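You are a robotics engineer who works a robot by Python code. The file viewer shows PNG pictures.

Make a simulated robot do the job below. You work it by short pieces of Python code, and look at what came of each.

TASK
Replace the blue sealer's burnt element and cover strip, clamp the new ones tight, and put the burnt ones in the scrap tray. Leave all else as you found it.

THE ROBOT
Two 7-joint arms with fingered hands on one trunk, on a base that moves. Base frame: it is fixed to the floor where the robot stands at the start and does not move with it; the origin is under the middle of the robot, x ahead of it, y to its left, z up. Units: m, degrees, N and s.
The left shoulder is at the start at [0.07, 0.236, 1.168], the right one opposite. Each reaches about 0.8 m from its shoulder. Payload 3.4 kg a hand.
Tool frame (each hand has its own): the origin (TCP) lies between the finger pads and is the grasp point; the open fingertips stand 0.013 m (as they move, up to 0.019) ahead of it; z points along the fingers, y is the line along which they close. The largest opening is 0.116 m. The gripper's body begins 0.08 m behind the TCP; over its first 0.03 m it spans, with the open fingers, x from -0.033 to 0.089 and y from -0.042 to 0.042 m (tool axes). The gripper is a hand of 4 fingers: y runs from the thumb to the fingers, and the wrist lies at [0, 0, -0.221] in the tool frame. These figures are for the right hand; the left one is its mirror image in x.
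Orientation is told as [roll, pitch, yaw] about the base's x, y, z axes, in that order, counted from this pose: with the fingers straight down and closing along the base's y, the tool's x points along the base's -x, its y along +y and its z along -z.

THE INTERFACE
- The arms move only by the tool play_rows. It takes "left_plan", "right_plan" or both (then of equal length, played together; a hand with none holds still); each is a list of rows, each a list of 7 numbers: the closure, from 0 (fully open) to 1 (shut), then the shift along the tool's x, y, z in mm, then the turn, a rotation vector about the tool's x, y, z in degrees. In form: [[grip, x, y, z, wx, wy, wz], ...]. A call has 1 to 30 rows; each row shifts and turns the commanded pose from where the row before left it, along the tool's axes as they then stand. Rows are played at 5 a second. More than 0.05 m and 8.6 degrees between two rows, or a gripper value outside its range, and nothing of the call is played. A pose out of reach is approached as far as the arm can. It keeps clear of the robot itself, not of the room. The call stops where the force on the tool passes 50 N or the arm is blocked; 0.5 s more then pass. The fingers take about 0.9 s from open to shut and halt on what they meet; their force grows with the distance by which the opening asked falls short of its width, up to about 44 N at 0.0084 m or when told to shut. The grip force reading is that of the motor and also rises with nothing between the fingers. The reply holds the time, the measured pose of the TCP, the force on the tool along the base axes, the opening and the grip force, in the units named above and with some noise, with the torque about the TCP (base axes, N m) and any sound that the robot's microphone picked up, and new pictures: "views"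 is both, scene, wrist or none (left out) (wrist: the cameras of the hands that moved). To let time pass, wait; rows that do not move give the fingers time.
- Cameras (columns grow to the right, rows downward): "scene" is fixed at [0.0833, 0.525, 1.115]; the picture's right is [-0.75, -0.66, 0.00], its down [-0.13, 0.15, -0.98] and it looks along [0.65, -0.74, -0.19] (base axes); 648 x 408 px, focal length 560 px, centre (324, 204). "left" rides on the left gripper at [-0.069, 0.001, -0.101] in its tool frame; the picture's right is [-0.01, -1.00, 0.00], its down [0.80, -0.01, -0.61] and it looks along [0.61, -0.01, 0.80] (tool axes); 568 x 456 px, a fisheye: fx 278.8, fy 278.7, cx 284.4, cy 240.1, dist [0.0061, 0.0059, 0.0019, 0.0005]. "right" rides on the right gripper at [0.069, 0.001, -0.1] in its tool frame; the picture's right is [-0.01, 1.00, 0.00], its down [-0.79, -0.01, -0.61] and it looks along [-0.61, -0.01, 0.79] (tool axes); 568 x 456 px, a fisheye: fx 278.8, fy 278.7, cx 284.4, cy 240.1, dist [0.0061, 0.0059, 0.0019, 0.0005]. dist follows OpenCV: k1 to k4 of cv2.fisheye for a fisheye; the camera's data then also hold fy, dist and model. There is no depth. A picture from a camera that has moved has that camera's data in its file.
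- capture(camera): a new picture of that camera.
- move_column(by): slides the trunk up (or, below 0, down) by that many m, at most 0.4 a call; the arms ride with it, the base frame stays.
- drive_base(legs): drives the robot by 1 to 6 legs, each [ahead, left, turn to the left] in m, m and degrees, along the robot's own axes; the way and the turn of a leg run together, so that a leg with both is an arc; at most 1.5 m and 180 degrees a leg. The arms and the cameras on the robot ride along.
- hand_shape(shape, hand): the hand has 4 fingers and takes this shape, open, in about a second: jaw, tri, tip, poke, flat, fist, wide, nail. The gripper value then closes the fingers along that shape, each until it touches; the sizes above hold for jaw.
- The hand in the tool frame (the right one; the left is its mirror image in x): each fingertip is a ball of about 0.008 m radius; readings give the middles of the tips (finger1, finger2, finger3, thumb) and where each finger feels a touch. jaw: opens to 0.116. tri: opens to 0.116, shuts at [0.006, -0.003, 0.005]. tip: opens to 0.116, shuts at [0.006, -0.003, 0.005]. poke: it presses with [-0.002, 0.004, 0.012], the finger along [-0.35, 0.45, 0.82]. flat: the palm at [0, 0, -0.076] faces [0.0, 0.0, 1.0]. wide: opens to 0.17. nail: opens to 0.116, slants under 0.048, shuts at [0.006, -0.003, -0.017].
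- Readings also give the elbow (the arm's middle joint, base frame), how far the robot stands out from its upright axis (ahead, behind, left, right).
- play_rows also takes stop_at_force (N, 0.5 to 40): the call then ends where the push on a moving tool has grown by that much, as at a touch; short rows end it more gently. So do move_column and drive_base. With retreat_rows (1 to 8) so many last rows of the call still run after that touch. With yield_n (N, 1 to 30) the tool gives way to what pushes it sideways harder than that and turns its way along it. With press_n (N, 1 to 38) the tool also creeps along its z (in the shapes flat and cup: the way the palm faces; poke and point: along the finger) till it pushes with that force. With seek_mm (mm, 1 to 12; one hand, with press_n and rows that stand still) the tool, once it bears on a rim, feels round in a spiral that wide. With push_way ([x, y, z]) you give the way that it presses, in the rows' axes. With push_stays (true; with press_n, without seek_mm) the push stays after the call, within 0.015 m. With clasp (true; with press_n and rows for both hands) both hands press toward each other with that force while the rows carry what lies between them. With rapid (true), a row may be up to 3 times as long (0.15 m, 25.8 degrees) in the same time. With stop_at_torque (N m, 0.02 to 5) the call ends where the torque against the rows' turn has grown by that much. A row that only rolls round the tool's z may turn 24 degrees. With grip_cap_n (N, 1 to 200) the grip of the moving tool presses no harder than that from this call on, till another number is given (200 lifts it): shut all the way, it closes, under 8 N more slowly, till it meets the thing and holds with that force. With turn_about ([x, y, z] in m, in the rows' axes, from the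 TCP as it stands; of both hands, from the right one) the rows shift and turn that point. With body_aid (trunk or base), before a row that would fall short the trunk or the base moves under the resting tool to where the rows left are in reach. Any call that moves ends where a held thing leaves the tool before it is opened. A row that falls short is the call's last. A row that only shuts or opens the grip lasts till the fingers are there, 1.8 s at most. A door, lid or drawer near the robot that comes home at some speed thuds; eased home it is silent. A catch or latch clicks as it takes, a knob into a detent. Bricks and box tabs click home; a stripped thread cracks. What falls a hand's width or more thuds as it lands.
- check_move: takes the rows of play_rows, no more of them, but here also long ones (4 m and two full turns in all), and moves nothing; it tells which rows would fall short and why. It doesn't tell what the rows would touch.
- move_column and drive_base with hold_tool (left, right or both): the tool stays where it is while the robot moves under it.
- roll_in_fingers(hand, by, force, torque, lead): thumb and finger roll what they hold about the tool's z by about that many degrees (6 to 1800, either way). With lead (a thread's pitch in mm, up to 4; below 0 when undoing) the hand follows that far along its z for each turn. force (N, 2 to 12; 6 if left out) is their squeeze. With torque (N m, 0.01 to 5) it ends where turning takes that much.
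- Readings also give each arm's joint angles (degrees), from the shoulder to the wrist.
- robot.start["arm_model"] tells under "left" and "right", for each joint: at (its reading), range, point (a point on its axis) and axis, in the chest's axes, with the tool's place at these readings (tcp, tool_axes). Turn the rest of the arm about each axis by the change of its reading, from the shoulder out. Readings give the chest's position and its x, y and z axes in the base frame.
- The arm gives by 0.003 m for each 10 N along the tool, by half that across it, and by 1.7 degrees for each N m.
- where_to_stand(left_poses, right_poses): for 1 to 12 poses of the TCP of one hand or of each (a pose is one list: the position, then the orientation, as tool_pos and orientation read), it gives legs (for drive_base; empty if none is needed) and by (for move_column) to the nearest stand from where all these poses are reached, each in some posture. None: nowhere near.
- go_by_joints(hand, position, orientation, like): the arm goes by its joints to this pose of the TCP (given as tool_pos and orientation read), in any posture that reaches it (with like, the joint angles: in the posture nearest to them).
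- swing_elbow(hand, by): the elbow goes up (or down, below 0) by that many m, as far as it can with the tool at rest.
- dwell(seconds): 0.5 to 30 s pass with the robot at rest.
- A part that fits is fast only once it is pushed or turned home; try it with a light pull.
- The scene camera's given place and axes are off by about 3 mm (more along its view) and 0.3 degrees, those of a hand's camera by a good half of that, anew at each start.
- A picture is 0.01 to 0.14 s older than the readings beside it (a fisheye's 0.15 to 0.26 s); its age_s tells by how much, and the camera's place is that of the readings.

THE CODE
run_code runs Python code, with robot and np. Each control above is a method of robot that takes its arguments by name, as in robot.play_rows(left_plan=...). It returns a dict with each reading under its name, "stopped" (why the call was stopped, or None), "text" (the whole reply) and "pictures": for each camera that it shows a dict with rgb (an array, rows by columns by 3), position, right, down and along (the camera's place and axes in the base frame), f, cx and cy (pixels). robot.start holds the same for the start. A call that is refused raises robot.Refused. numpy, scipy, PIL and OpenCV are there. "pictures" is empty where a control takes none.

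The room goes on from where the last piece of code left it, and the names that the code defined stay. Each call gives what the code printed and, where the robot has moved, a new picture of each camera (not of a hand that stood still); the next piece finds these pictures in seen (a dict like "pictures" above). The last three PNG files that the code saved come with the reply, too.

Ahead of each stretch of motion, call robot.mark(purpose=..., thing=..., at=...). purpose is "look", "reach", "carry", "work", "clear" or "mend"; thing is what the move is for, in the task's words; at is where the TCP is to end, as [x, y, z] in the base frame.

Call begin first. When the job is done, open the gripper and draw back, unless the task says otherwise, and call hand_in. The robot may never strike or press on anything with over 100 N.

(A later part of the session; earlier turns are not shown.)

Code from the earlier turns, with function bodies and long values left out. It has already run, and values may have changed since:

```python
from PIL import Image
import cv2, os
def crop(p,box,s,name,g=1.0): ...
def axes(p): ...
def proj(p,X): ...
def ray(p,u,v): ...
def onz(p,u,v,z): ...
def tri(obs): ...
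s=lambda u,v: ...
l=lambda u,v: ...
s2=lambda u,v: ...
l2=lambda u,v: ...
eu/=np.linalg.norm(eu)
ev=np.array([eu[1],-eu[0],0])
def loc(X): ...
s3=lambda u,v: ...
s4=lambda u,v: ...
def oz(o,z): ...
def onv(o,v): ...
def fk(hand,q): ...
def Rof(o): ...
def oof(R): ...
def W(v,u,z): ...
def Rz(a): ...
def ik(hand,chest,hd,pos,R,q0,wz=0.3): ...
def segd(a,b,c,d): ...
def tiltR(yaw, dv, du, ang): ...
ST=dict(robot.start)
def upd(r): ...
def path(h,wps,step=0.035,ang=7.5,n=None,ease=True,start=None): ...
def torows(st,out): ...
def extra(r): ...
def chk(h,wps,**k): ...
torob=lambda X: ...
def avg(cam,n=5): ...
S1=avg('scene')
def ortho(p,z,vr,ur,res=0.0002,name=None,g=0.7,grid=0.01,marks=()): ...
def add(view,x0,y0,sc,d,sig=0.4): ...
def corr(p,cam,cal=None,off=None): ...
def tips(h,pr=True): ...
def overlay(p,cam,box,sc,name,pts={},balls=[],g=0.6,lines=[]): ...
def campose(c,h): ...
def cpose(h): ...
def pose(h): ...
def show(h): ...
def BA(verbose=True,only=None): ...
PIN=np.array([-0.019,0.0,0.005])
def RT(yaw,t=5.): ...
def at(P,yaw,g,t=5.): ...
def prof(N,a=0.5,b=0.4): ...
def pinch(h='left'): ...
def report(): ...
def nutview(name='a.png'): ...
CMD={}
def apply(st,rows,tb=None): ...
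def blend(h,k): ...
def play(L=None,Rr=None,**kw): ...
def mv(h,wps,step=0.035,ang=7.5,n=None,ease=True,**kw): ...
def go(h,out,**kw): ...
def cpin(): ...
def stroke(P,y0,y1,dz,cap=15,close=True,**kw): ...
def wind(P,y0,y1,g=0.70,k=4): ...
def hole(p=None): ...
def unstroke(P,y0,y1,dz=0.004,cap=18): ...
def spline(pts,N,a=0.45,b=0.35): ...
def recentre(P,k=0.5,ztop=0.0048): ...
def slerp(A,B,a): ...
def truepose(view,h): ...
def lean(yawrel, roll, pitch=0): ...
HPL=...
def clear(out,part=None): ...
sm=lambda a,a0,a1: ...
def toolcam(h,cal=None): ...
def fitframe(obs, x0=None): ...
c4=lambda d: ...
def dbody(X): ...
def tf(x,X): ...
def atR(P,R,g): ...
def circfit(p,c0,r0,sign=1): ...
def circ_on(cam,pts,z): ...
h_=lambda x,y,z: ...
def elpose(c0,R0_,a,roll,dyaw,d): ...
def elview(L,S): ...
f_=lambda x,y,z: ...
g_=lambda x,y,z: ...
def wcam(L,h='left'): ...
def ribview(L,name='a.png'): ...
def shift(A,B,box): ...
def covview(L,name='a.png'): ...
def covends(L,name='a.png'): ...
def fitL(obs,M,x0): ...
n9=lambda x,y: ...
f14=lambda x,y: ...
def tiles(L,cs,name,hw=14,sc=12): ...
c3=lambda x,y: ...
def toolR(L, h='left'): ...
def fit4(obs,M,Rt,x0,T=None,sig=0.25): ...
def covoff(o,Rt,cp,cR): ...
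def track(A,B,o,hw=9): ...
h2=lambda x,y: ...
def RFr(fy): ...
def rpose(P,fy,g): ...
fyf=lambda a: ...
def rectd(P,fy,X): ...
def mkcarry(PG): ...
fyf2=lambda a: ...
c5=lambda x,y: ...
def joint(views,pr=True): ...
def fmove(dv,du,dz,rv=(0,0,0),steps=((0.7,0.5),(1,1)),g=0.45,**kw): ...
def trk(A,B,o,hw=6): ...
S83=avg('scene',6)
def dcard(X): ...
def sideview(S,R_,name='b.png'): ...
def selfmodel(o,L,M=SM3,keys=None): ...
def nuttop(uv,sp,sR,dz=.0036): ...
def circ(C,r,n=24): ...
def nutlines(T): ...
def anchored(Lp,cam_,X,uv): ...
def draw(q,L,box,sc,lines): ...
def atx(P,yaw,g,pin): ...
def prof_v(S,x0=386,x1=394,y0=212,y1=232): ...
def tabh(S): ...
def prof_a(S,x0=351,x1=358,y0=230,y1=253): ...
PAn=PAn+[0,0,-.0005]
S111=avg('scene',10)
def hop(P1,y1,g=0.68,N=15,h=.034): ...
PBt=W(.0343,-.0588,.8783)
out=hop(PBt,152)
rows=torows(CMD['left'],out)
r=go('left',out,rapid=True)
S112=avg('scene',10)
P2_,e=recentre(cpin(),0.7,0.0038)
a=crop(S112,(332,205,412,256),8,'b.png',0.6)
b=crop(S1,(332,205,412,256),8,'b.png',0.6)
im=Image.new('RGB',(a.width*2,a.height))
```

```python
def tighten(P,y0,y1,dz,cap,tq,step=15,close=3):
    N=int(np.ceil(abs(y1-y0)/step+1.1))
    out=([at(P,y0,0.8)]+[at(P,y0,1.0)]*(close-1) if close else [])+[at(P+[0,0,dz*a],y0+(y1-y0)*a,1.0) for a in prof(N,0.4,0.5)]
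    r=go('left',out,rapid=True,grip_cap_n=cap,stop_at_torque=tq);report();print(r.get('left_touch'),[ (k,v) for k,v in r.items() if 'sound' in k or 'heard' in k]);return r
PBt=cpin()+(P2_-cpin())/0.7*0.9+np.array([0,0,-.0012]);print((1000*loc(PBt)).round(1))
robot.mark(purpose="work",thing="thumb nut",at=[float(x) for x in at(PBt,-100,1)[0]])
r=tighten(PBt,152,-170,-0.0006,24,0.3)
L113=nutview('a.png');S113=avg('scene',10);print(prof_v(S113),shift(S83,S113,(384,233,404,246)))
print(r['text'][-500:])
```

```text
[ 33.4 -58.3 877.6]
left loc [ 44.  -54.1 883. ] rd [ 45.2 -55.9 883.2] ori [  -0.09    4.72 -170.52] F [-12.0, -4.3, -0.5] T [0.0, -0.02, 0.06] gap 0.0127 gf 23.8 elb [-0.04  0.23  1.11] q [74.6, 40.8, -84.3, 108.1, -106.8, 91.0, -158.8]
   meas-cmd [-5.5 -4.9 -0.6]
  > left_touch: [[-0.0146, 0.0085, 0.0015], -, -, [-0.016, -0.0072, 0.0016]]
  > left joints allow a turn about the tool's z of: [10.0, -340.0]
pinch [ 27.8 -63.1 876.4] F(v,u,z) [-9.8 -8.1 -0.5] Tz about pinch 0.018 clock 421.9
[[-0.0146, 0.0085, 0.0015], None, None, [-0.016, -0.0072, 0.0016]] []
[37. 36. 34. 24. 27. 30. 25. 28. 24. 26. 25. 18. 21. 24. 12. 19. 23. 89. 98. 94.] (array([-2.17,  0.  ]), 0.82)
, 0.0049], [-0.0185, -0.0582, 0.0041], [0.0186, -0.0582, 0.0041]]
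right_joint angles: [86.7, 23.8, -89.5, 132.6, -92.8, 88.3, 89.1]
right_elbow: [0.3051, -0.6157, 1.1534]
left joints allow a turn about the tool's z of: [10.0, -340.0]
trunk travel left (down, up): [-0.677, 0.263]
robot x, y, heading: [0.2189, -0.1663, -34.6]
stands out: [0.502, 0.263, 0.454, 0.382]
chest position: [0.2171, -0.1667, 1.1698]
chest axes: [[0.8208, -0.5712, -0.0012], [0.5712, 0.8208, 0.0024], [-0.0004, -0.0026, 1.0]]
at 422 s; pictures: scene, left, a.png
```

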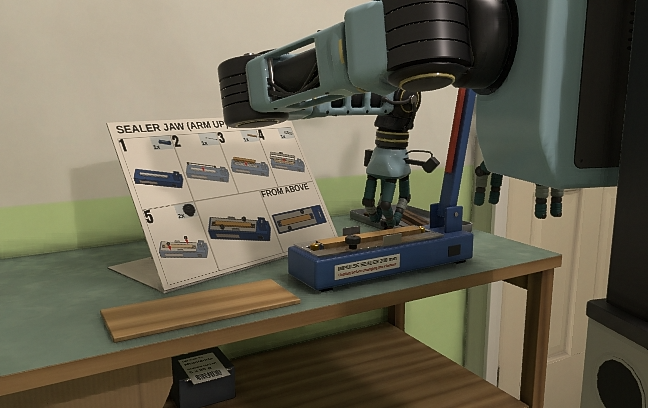

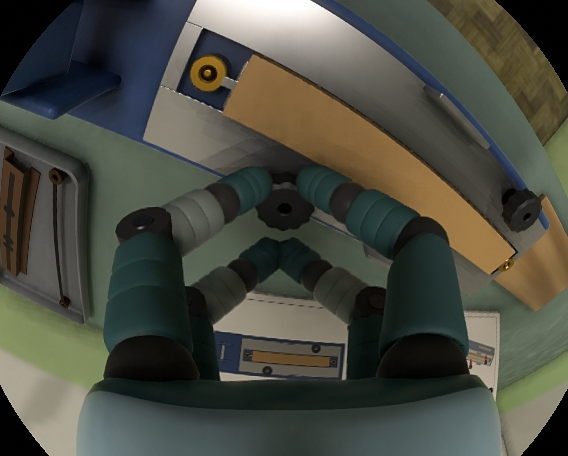

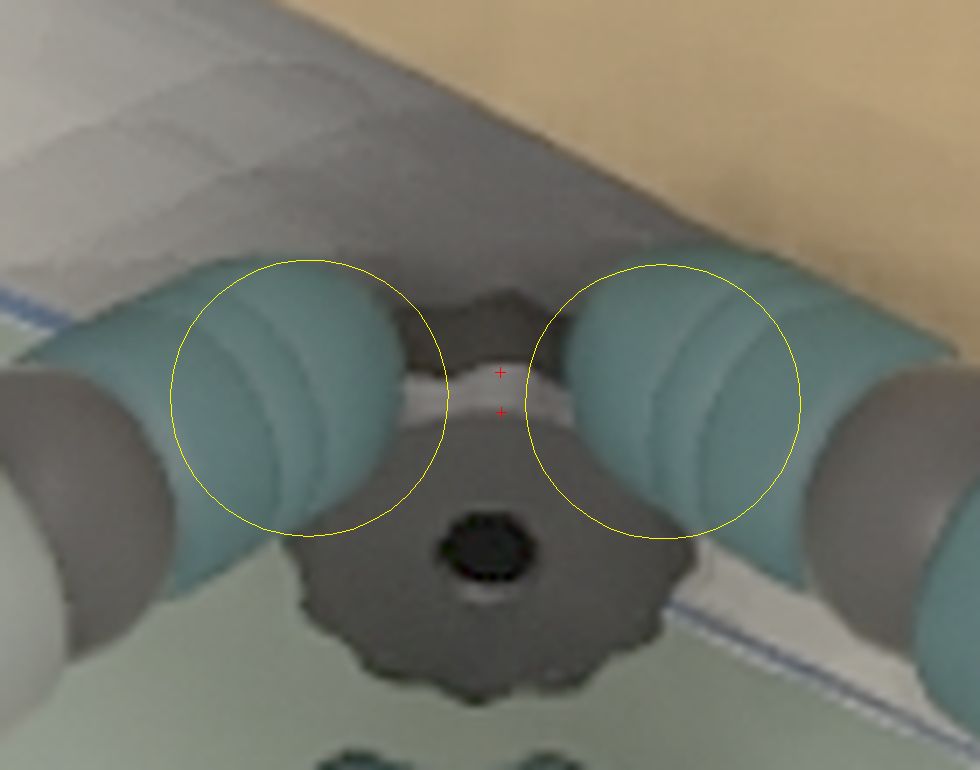

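```python
cam=wcam(L113);NT=onz(cam,284.6,208.5,.881);print((1000*loc(NT)).round(1),(1000*loc(cpin())).round(1))
Pn=W(.035,-.058,.8778)
robot.mark(purpose="mend",thing="thumb nut",at=[float(x) for x in at(Pn,-50,1)[0]])
r=wind(Pn,-170,-50,g=0.68,k=1.5)
L114=nutview('a.png');S114=avg('scene',10);print(prof_v(S114,384,392));print(prof_v(S1))
P2_,e=recentre(cpin(),0.8,0.0038);print((1000*loc(P2_)).round(1))
print('sealer shift L',shift(S112,S114,(286,245,300,280)),'label',shift(S112,S114,(335,255,402,278)),'bracket',shift(S112,S114,(440,205,476,262)))
a=crop(S114,(280,195,480,300),6,'b.png',0.6)
```

```text
[ 36.5 -59.1 881. ] [ 33.4 -58.3 877. ]
left loc [ 17.5 -49.4 883.4] rd [ 19.  -50.3 884.7] ori [  0.44   5.17 -49.94] F [-0.1, -0.5, 1.1] T [0.0, 0.03, 0.04] gap 0.0372 gf 0.1 elb [-0.05  0.23  1.09] q [66.6, 39.9, -74.6, 107.7, -103.5, 98.7, -40.0]
   meas-cmd [-1.5 -0.7 -1.1]
  > left_touch: [-, -, -, [-0.0184, -0.0282, 0.0127]]
  > left joints allow a turn about the tool's z of: [130.0, -220.0]
pinch [ 33.5 -58.7 876.7] F(v,u,z) [ 0.1 -0.5  1.1] Tz about pinch 0.047 clock 425.6
[ 82.  88.  91.  93.  92.  98. 110.  58.  40.  51.  14.   9.  11.  12.  10.  15.  14.  74. 115. 103.]
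[ 84.  87.  90.  92.  92.  97. 105.  76.  47.  64.  45.  13.  18.  18.  17.  25.   9.  36.  76.  39.]
hole [270.7 203. ] off -3.1 9.3
[ 32.1 -50.7 877.5]
sealer shift L (array([-1.17,  0.  ]), 0.97) label (array([-1.17, -0.17]), 0.91) bracket (array([-2.33, -0.5 ]), 0.91)
at 426 s; pictures: scene, left, a.png, b.png
```

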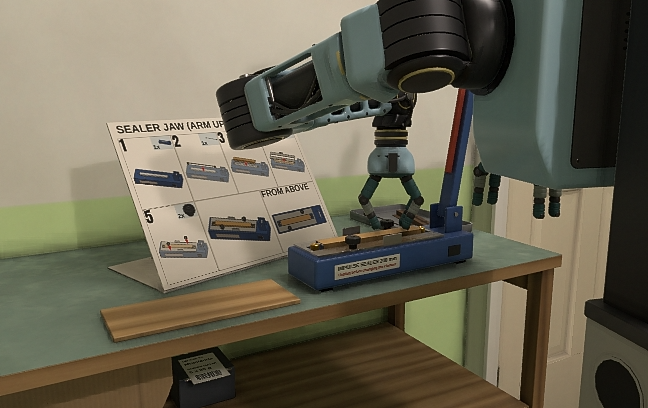

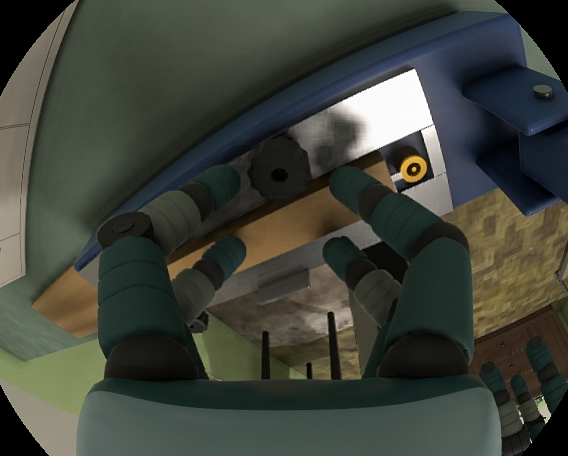

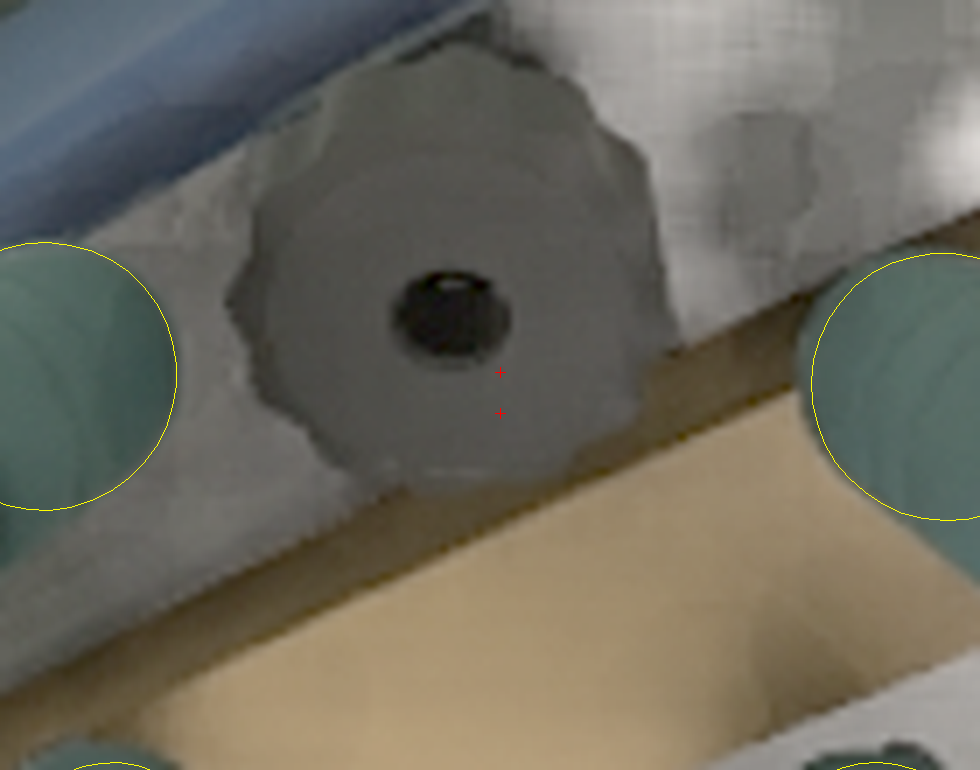

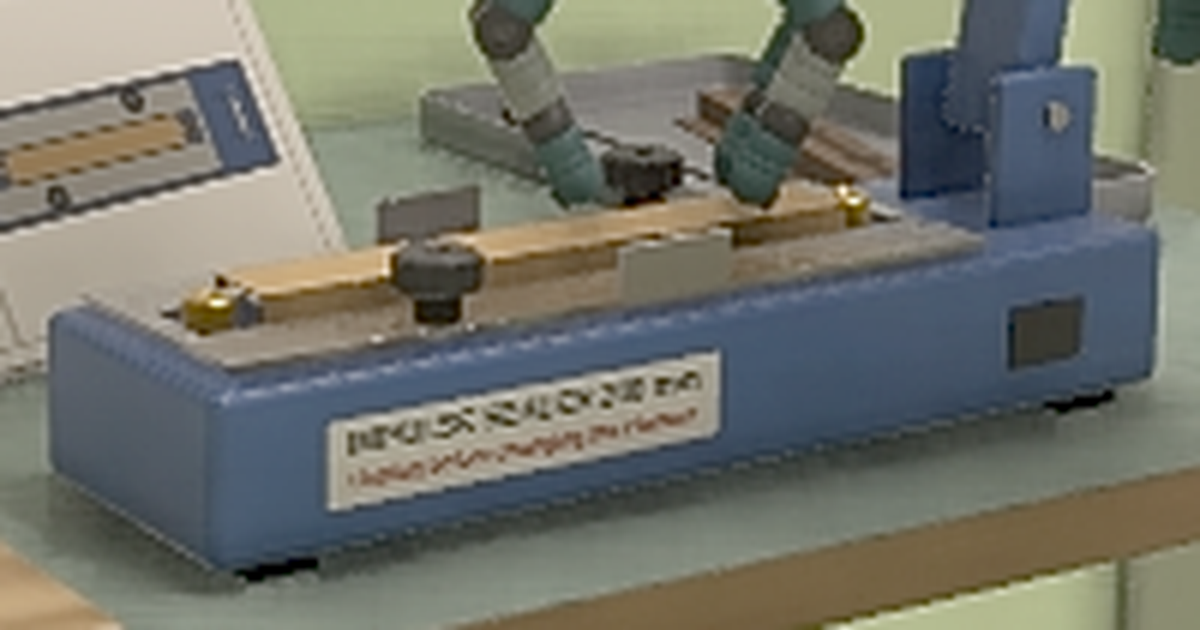

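```python
L120=avg('left',5);S120=avg('scene',6)
from PIL import Image
Image.fromarray(L120['rgb']).resize((1136,912),Image.LANCZOS).save('a.png')
Image.fromarray(S120['rgb']).resize((1296,816),Image.LANCZOS).save('b.png')
p=nutview('c.png')
report()
print(ST['left_touch'] if 'left_touch' in ST else None, [k for k in ST.keys()])
```

```text
pinch [ 33.5 -58.7 876.7] F(v,u,z) [ 0.1 -0.5  1.1] Tz about pinch 0.047 clock 425.6
[None, None, None, [-0.0184, -0.0282, 0.0127]] ['stopped', 'text', 'clock', 'left_tool_pos', 'left_orientation', 'left_contact_force', 'left_ft_torque', 'left_finger_gap', 'left_grasp_force', 'left_shape', 'left_fingertips', 'left_joint angles', 'left_elbow', 'right_tool_pos', 'right_orientation', 'right_contact_force', 'right_ft_torque', 'right_finger_gap', 'right_grasp_force', 'right_shape', 'right_fingertips', 'right_joint angles', 'right_elbow', 'trunk travel left (down, up)', 'robot x, y, heading', 'stands out', 'chest position', 'chest axes', 'pictures', 'arm_model', "left joints allow a turn about the tool's z of", "right joints allow a turn about the tool's z of", 'left_touch', 'left_mean force', 'right_mean force', 'fingers rolled', 'strokes', 'stopped in row 3 (left hand)', 'stopped in row 7 (left hand)', 'right_touch', 'stopped in row 5 (right hand)', 'stopped in row 16 (left hand)', 'stopped in row 5 (left hand)', 'stopped in row 9 (left hand)', 'stopped in row 6 (left hand)', 'stopped in row 4 (left hand)']
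at 426 s; pictures: a.png, b.png, c.png
```

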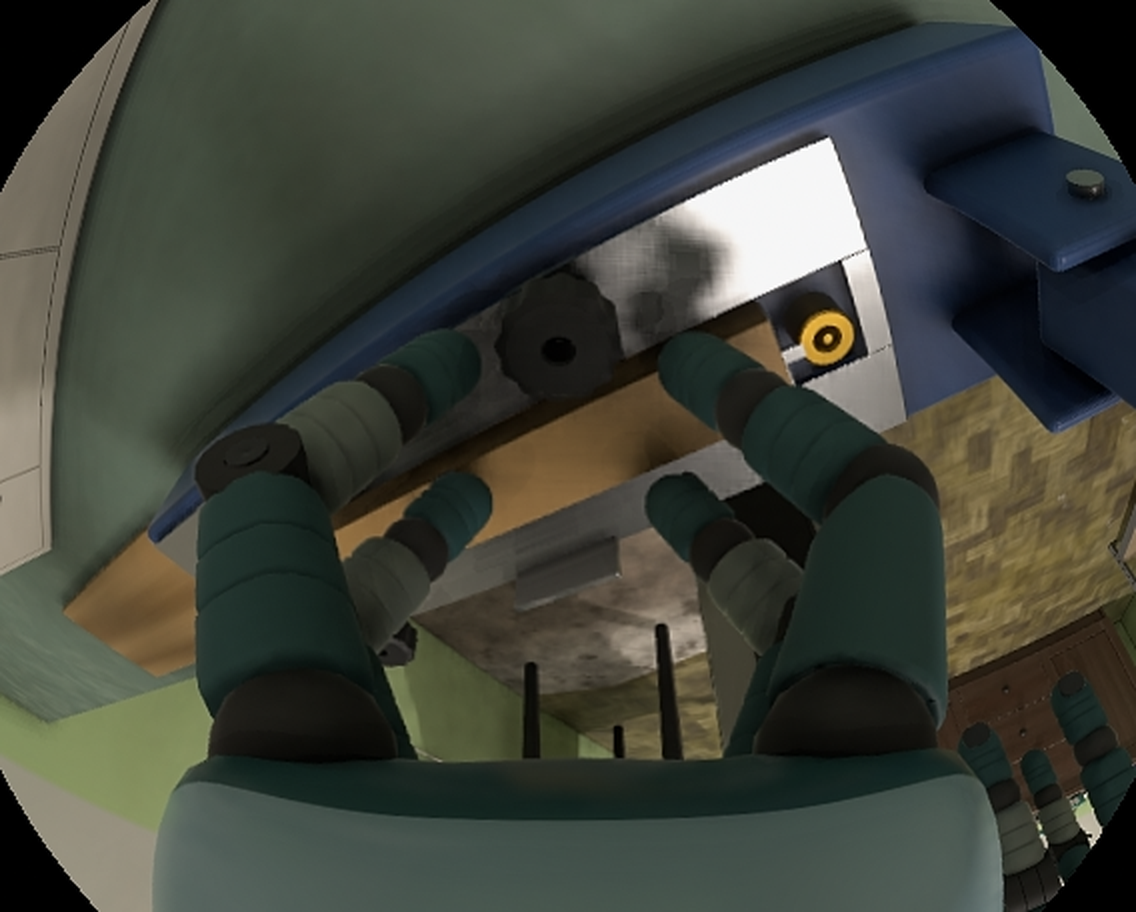

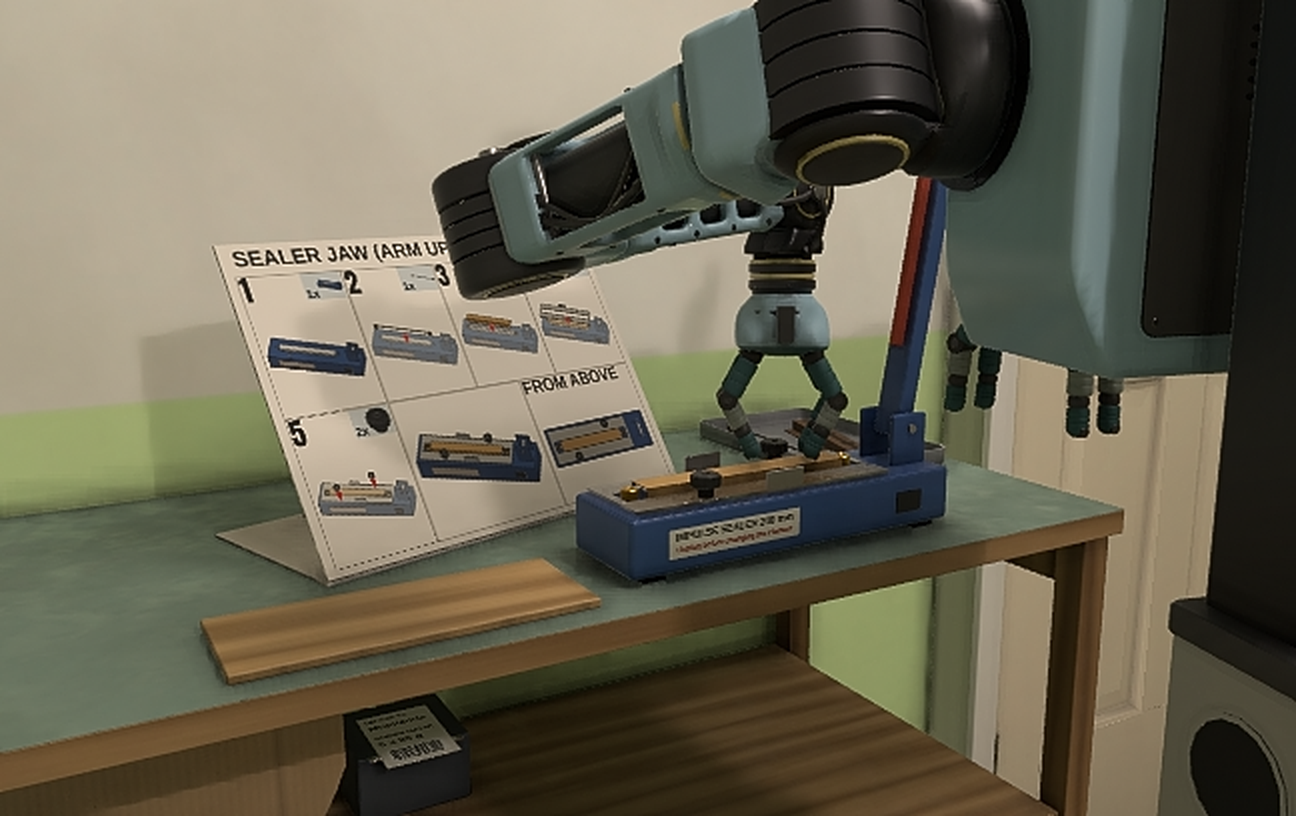

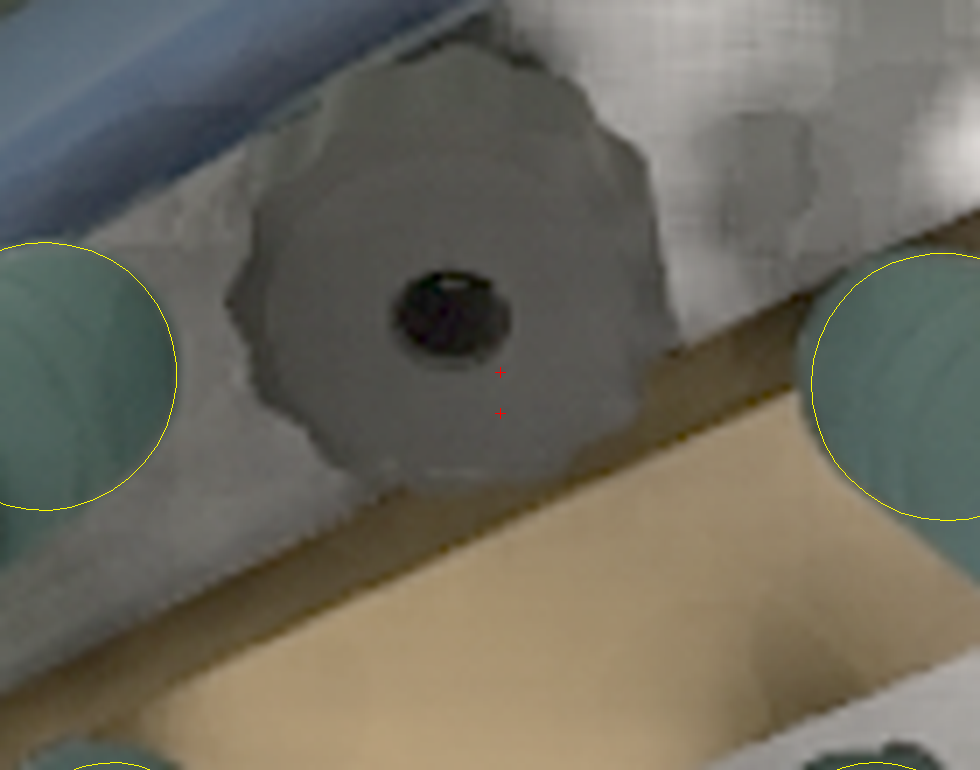

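```python
print(PIN)
q=corr(L120,'left');q2=wcam(L120)
for qq in (q,q2):
    for z in (.881,.882):
        X=onz(qq,279.6,175.4,z);print(z,(1000*loc(X)).round(1))
print((1000*loc(pinch())).round(1),(1000*loc(cpin())).round(1),oof(CMD['left'][1]))
print(ST['left_fingertips'],ST['left_finger_gap'])
```

```text
[-0.019  0.     0.005]
0.881 [ 40.1 -59.4 881. ]
0.882 [ 40.6 -59.7 882. ]
0.881 [ 40.1 -59.4 881. ]
0.882 [ 40.6 -59.7 882. ]
[ 33.5 -58.7 876.7] [ 34.6 -58.2 877.5] [  0.1107   5.0435 -49.9851]
[[-0.0193, 0.0271, 0.0044], [0.0195, 0.0269, 0.0045], [0.0188, -0.0269, 0.004], [-0.0192, -0.0264, 0.004]] 0.0372
at 426 s; pictures: none, as the robot has not moved
```

```python
d=onz(q2,279.6,175.4,.881)-onz(q2,286,187,.881);print(1000*d@ev,1000*d@eu)
PB=pinch()+d;PB[2]=.8783;print((1000*loc(PB)).round(1))
robot.mark(purpose='mend',thing='far thumb nut',at=list(map(float,at(PB,-50,.68)[0])))
P0_=cpin()
r=go('left',[at(P0_+(PB-P0_)*0.5+[0,0,0.0005],-50,.68),at(PB,-50,.68),at(PB,-50,.68)]);report()
p=nutview('a.png');print(hole(p))
```

```text
5.8322031893867905 -0.4655417770413785
[ 39.3 -59.1 878.3]
left loc [ 21.9 -50.2 886.2] rd [ 23.2 -50.8 887.4] ori [ -0.18   5.14 -49.92] F [-0.6, 0.6, -0.3] T [0.0, 0.03, 0.04] gap 0.0364 gf 0.1 elb [-0.05  0.23  1.09] q [66.8, 39.6, -74.2, 106.6, -103.0, 98.6, -40.9]
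   meas-cmd [-1.4 -0.4  1.3]
  > left joints allow a turn about the tool's z of: [130.0, -220.0]
pinch [ 37.9 -59.5 879.6] F(v,u,z) [-0.8  0.4 -0.3] Tz about pinch 0.041 clock 426.3
(np.float64(279.0192307692308), np.float64(205.51923076923077))
at 426 s; pictures: scene, left, a.png
```

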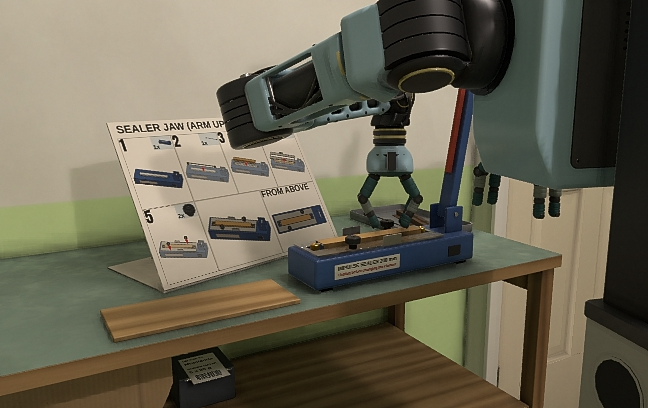

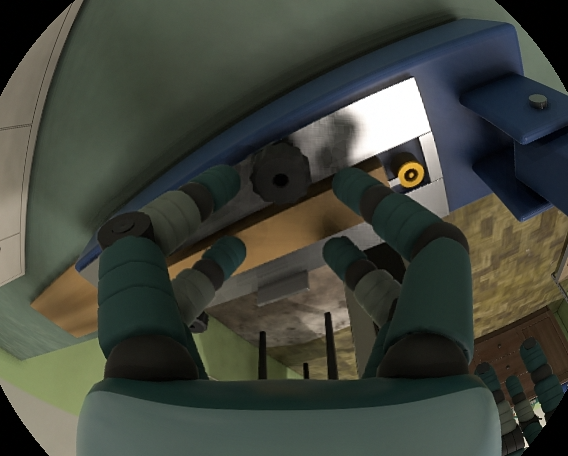

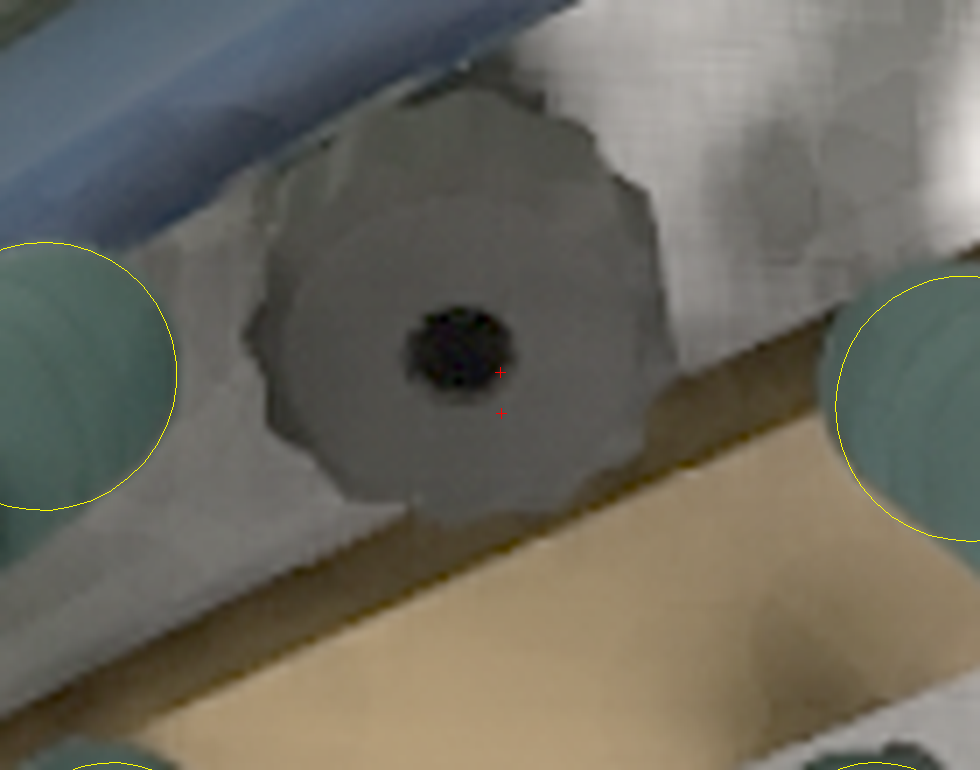

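```python
L121=p;q2=wcam(L121)
for z in (.881,.882):print((1000*loc(onz(q2,280.9,180.3,z))).round(1))
print((1000*loc(pinch())).round(1),(1000*loc(cpin())).round(1))
# triangulate from both pictures
def tri2(c1,p1,c2,p2):
    d1=ray(c1,*p1);d2=ray(c2,*p2);A=np.array([d1,-d2]).T
    s=np.linalg.lstsq(A,c2['position']-c1['position'],rcond=None)[0]
    return (c1['position']+s[0]*d1+c2['position']+s[1]*d2)/2
print(ST['left_fingertips'])
```

```text
[ 41.  -58.7 881. ]
[ 41.5 -59.  882. ]
[ 37.9 -59.5 879.6] [ 38.9 -59.2 878.6]
[[-0.0193, 0.0271, 0.0044], [0.0195, 0.0269, 0.0045], [0.0188, -0.0269, 0.004], [-0.0178, -0.028, 0.004]]
at 426 s; pictures: none, as the robot has not moved
```

```python
PB=W(.0408,-.0585,.8776)
robot.mark(purpose='reach',thing='far thumb nut',at=list(map(float,at(PB,-50,1)[0])))
r=go('left',[at(PB,-50,.68),at(PB,-50,.72)]);report()
p=nutview('a.png')
```

```text
left loc [ 24.7 -50.3 885.2] rd [ 24.8 -49.6 884.6] ori [ -0.09   5.19 -49.97] F [-0.3, 1.4, -0.2] T [0.0, 0.01, 0.03] gap 0.0297 gf 0.0 elb [-0.05  0.23  1.09] q [66.7, 39.6, -74.3, 106.1, -103.2, 98.4, -41.5]
   meas-cmd [-0.1 -1.1  1. ]
  > left_touch: [[-0.0186, 0.0126, 0.0034], -, -, -]
  > left joints allow a turn about the tool's z of: [130.0, -220.0]
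pinch [ 40.7 -59.6 878.5] F(v,u,z) [-0.8  1.2 -0.2] Tz about pinch 0.018 clock 427.1
at 427 s; pictures: scene, left, a.png
```

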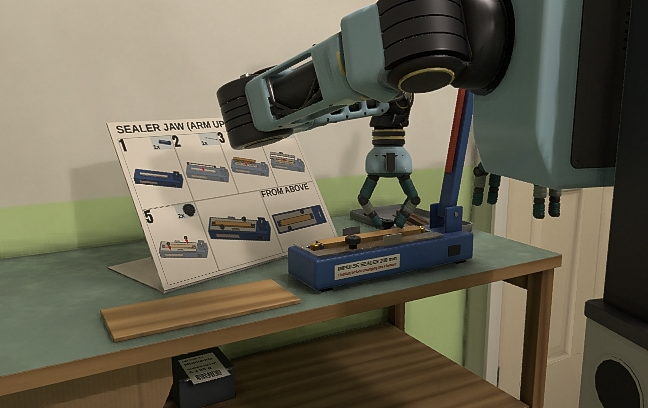

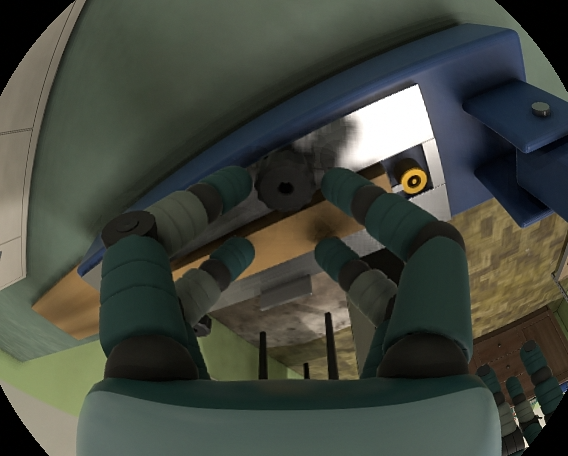

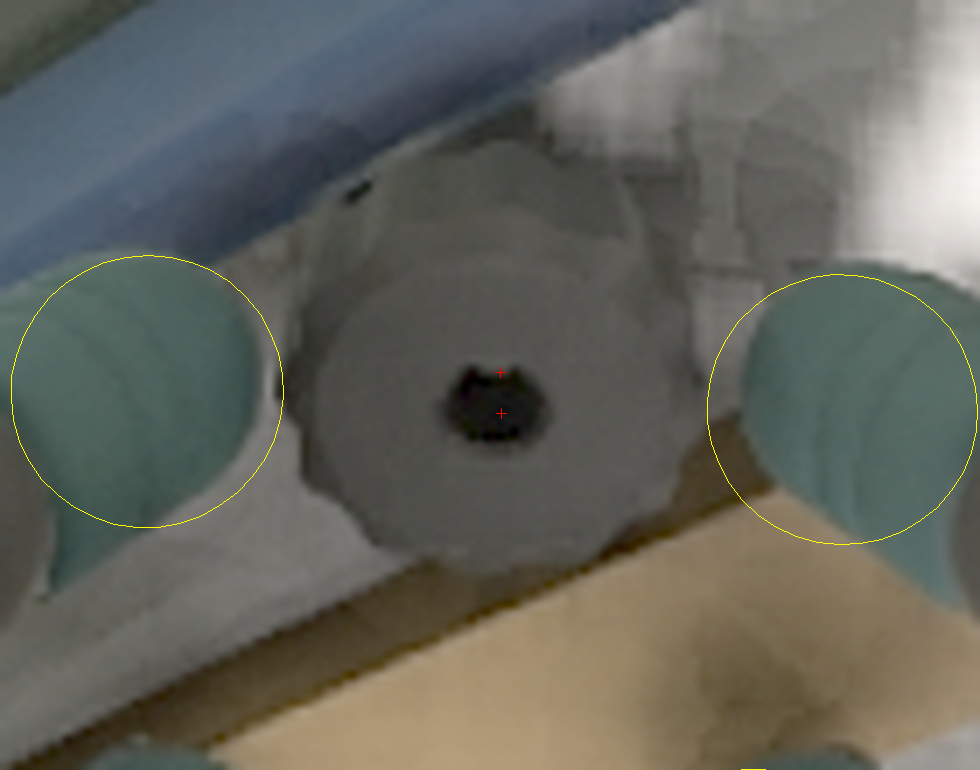

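```python
L122=p
PB=W(.0403,-.0590,.8778)
robot.mark(purpose='work',thing='far thumb nut',at=list(map(float,at(PB,-66,1)[0])))
r=tighten(PB,-50,-66,0,32,0.4,step=6,close=4)
p=nutview('a.png');L123=p;print(r['text'])
```

```text
left loc [ 26.8 -47.1 884.7] rd [ 28.  -47.8 883.5] ori [  0.1    5.19 -66.13] F [-1.3, -1.8, -0.4] T [0.02, -0.03, -0.05] gap 0.0138 gf 31.7 elb [-0.05  0.23  1.09] q [68.0, 39.7, -75.9, 106.2, -103.6, 98.6, -57.2]
   meas-cmd [-0.7 -1.4  0.3]
  > left_touch: [[-0.0181, 0.0131, 0.004], -, -, [-0.0184, -0.0119, 0.0034]]
  > left joints allow a turn about the tool's z of: [110.0, -230.0]
pinch [ 39.5 -60.4 878. ] F(v,u,z) [-0.6 -2.1 -0.4] Tz about pinch -0.015 clock 429.4
[[-0.0181, 0.0131, 0.004], None, None, [-0.0184, -0.0119, 0.0034]] []
clock: 429.4
left_tool_pos: [0.6489, -0.2949, 0.8835]
left_orientation: [0.0, 5.2, -66.1]
left_contact_force: [-1.3, -1.8, -0.4]
left_ft_torque: [0.02, -0.03, -0.05]
left_finger_gap: 0.0138
left_grasp_force: 31.7
left_shape: jaw
left_fingertips: [[-0.0192, 0.0172, 0.0039], [0.0193, 0.0048, 0.0039], [0.0188, -0.0041, 0.0036], [-0.0184, -0.0155, 0.0028]]
left_touch: [[-0.0181, 0.0131, 0.004], -, -, [-0.0184, -0.0119, 0.0034]]
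left_joint angles: [68.0, 39.7, -75.9, 106.2, -103.6, 98.6, -57.2]
left_elbow: [0.6738, -0.0066, 1.0899]
right_tool_pos: [0.4217, -0.3209, 0.9396]
right_orientation: [0.0, -3.2, 74.8]
right_contact_force: [-0.5, 1.2, 0.1]
right_ft_torque: [0.04, 0.02, -0.04]
right_finger_gap: 0.0981
right_grasp_force: 0.1
right_shape: jaw
right_fingertips: [[0.0186, 0.0588, 0.0047], [-0.0185, 0.0581, 0.0049], [-0.0185, -0.0582, 0.0041], [0.0186, -0.0582, 0.0041]]
right_joint angles: [86.7, 23.8, -89.5, 132.7, -92.8, 88.4, 89.2]
right_elbow: [0.3049, -0.6146, 1.1556]
left joints allow a turn about the tool's z of: [110.0, -230.0]
trunk travel left (down, up): [-0.677, 0.263]
robot x, y, heading: [0.219, -0.1664, -34.6]
stands out: [0.525, 0.263, 0.457, 0.379]
chest position: [0.2202, -0.166, 1.1711]
chest axes: [[0.8208, -0.5712, -0.0027], [0.5712, 0.8208, 0.0001], [0.0022, -0.0017, 1.0]]
at 429 s; pictures: scene, left, a.png
```

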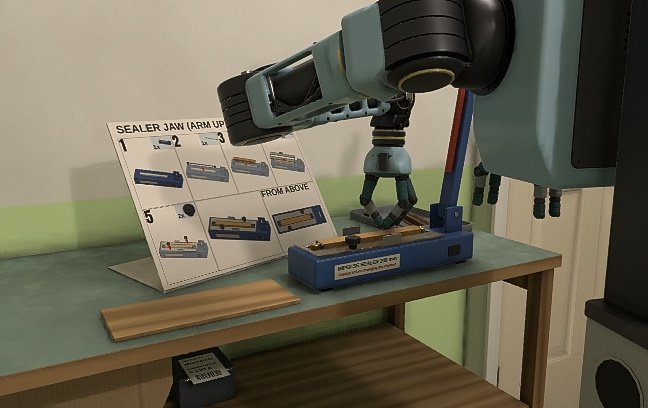

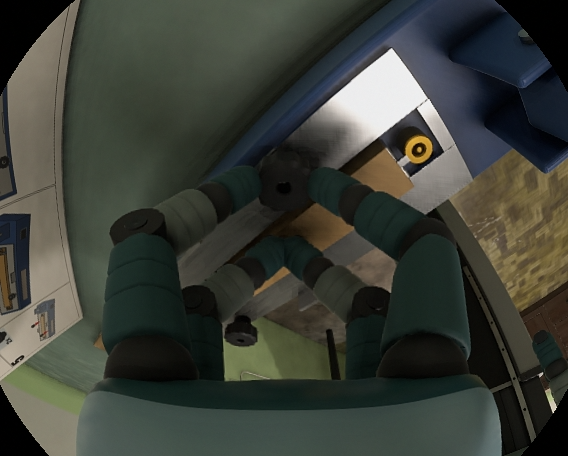

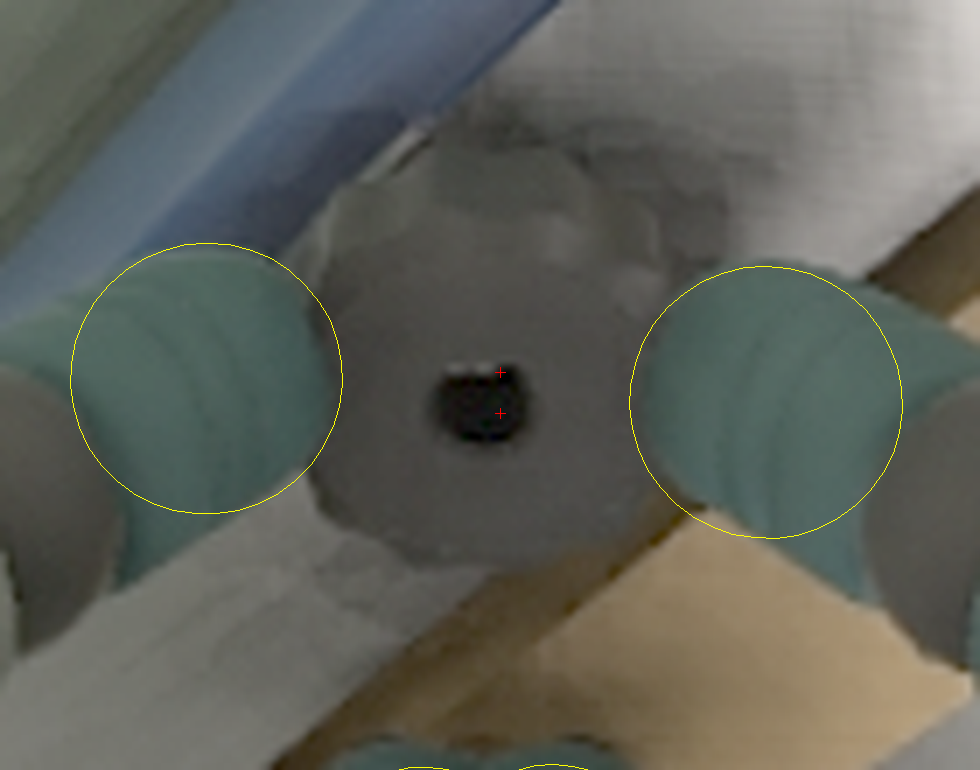

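```python
PB=W(.0402,-.0592,.8778)
r=tighten(PB,-66,-80,0,32,0.4,step=6,close=0)
p=nutview('a.png');L124=p;print(r['left_fingertips'])
```

```text
left loc [ 30.1 -45.1 883.2] rd [ 32.2 -44.7 884.2] ori [  0.28   5.09 -79.75] F [-3.0, -0.4, 0.5] T [0.03, -0.01, 0.22] gap 0.0138 gf 31.9 elb [-0.05  0.23  1.09] q [69.0, 39.8, -77.2, 106.2, -104.2, 98.3, -70.7]
   meas-cmd [-0.9 -2.  -1.3]
  > left_touch: [[-0.019, 0.0127, 0.0034], -, -, [-0.0185, -0.0121, 0.0031]]
  > left joints allow a turn about the tool's z of: [100.0, -250.0]
pinch [ 39.4 -61.1 876.5] F(v,u,z) [-2.7 -1.4  0.5] Tz about pinch 0.276 clock 430.7
[[-0.019, 0.0127, 0.0034], None, None, [-0.0185, -0.0121, 0.0031]] []
[[-0.0187, 0.0173, 0.0037], [0.0193, 0.0048, 0.0039], [0.0186, -0.0028, 0.0048], [-0.0184, -0.0155, 0.0028]]
at 431 s; pictures: scene, left, a.png
```

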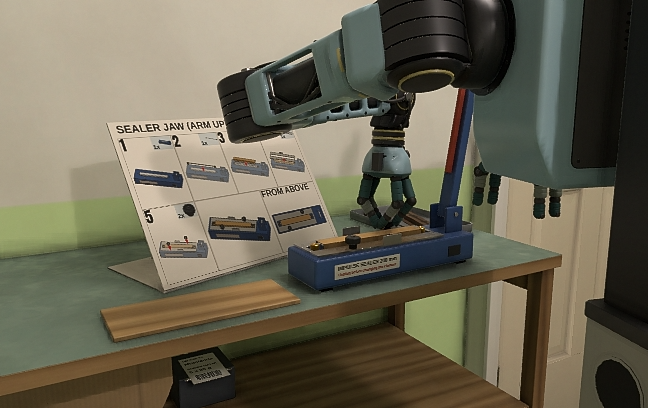

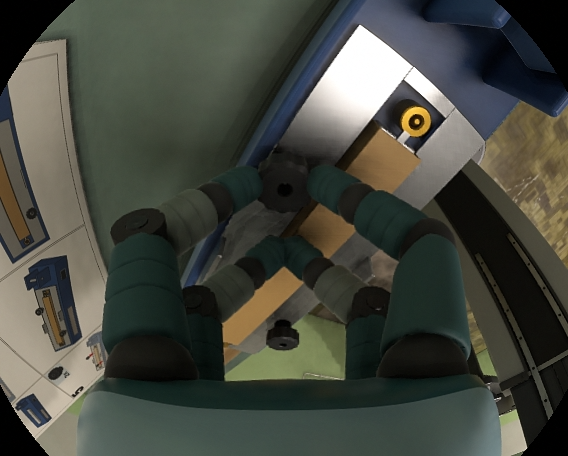

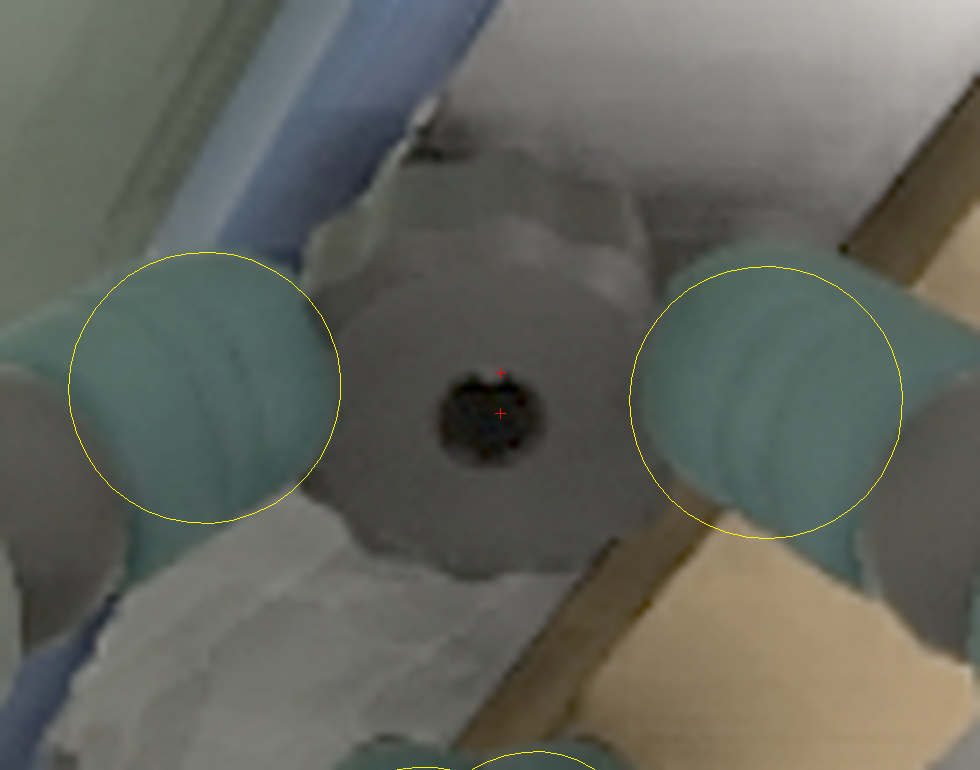

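```python
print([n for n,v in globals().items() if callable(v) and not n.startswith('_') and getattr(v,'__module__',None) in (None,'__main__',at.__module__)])
def topview(Lp,bore,z=.881,R=.02,n=400):
    q=corr(Lp,'left');X0=onz(q,*bore,z)
    a=np.linspace(-R,R,n);U,V=np.meshgrid(-a,-a)
    P=X0+V[...,None]*ev+U[...,None]*eu
    d=P-q['position'];x=d@q['right'];y=d@q['down'];zz=d@q['along']
    r_=np.hypot(x,y);th=np.arctan2(r_,zz);k=[0.0061,0.0059,0.0019,0.0005]
    td=th*(1+k[0]*th**2+k[1]*th**4+k[2]*th**6+k[3]*th**8)
    px=284.4+278.8*td*x/r_;py=240.1+278.7*td*y/r_
    im=cv2.remap(Lp['rgb'],(px-.5).astype(np.float32),(py-.5).astype(np.float32),cv2.INTER_CUBIC)
    im=(255*(im/255.)**.5).astype(np.uint8)
    for a_ in range(0,360,30):
        c=n//2;cv2.line(im,(int(c+135*np.cos(np.radians(a_))),int(c+135*np.sin(np.radians(a_)))),(int(c+160*np.cos(np.radians(a_))),int(c+160*np.sin(np.radians(a_)))),(255,0,0),1)
    return im
ims=[topview(L121,(280.9,180.3)),topview(L122,(286,188.5)),topview(L123,(283.8,188.2)),topview(L124,(285.2,190))]
Image.fromarray(np.vstack([np.hstack(ims[:2]),np.hstack(ims[2:])])).resize((1200,1200),Image.LANCZOS).save('a.png')
```

```text
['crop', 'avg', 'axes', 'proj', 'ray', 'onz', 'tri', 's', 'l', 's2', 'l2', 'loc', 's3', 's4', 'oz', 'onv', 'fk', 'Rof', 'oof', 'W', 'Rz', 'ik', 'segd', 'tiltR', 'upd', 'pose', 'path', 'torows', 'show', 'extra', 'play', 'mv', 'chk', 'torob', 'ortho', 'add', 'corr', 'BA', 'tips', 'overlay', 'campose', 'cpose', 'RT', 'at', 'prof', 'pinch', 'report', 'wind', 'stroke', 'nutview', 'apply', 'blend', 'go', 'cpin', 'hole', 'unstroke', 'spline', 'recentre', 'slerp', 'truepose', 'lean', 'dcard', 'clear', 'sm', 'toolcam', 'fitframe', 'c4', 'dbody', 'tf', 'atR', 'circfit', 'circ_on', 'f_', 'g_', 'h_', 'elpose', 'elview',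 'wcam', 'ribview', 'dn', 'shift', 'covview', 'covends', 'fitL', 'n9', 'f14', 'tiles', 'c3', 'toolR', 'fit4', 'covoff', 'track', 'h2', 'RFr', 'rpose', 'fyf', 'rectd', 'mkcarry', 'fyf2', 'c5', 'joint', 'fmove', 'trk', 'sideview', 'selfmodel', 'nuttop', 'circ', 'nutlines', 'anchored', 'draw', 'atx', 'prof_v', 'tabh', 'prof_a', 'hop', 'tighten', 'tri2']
at 431 s; pictures: a.png
```

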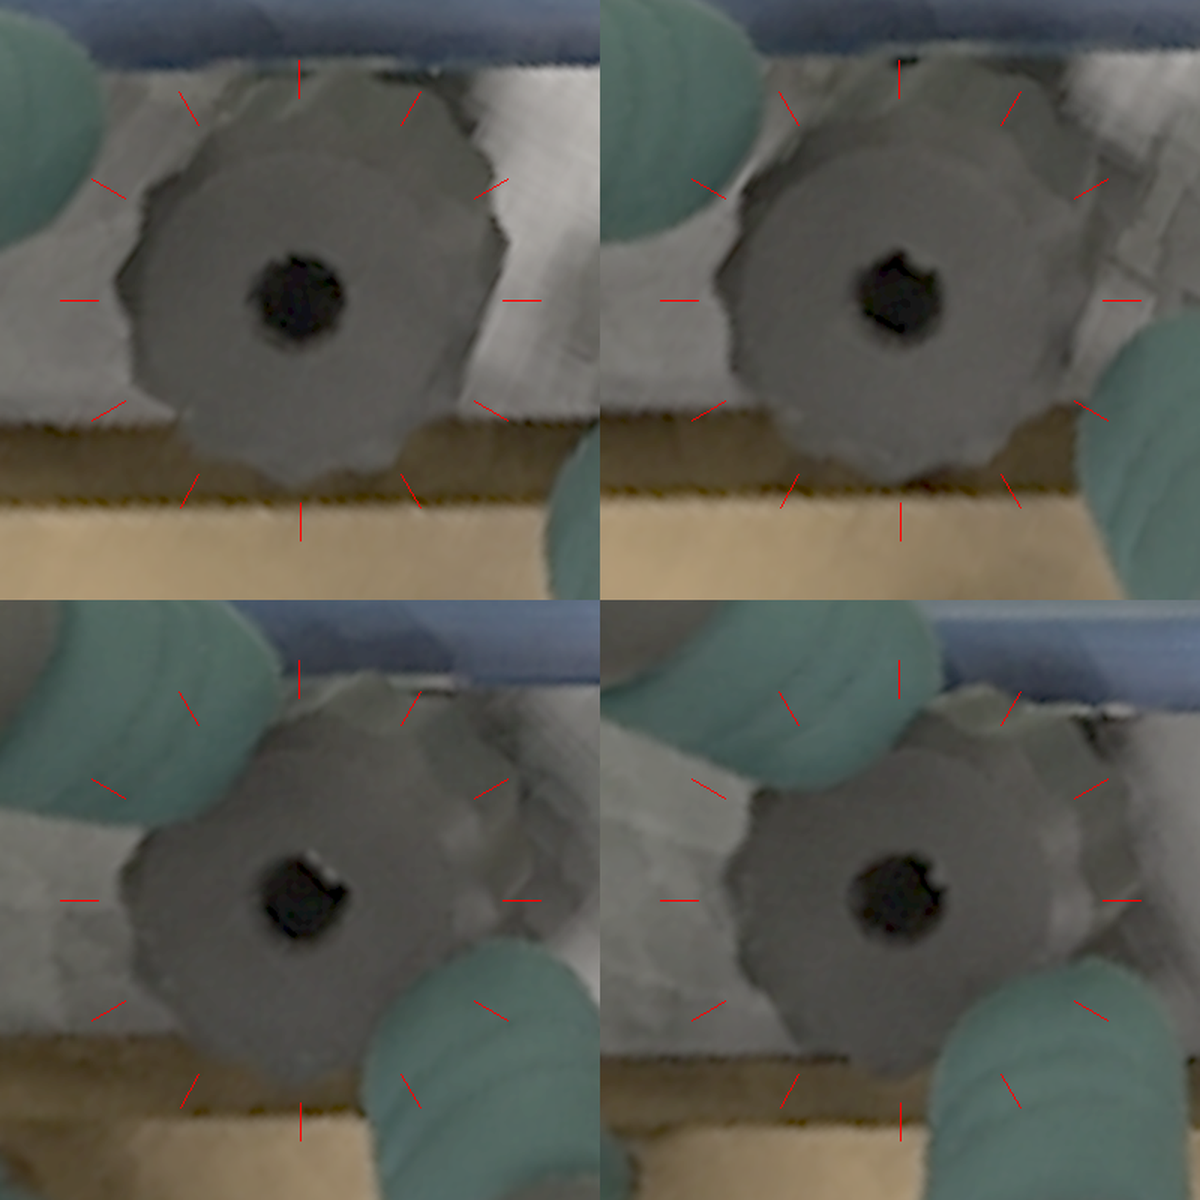

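```python
PB=W(.0398,-.0596,.8783)
r=go('left',[at(PB,-80,1),at(PB,-80,1),at(PB,-83,1),at(PB,-87,1),at(PB,-88,1)],grip_cap_n=44,stop_at_torque=0.3);report()
p=nutview('a.png');L125=p;print(r['left_fingertips'],[k for k in r if k not in ST or 'sound' in k])
```

```text
left loc [ 32.7 -43.4 883.3] rd [ 33.5 -44.3 884.3] ori [  0.22   5.3  -87.34] F [-2.0, -2.6, 0.2] T [0.01, 0.03, 0.32] gap 0.0137 gf 44.6 elb [-0.05  0.23  1.1 ] q [69.7, 39.9, -77.9, 106.3, -104.4, 98.3, -78.1]
   meas-cmd [-0.2 -1.  -1.6]
  > left_touch: [[-0.0192, 0.0119, 0.0031], -, -, [-0.0178, -0.0124, 0.002]]
  > left joints allow a turn about the tool's z of: [90.0, -260.0]
pinch [ 39.8 -60.4 876.6] F(v,u,z) [-1.  -3.1  0.2] Tz about pinch 0.359 clock 432.3
[[-0.0187, 0.0173, 0.0037], [0.0192, 0.0042, 0.0042], [0.0186, -0.0033, 0.004], [-0.02, -0.0159, 0.0024]] []
at 432 s; pictures: scene, left, a.png
```

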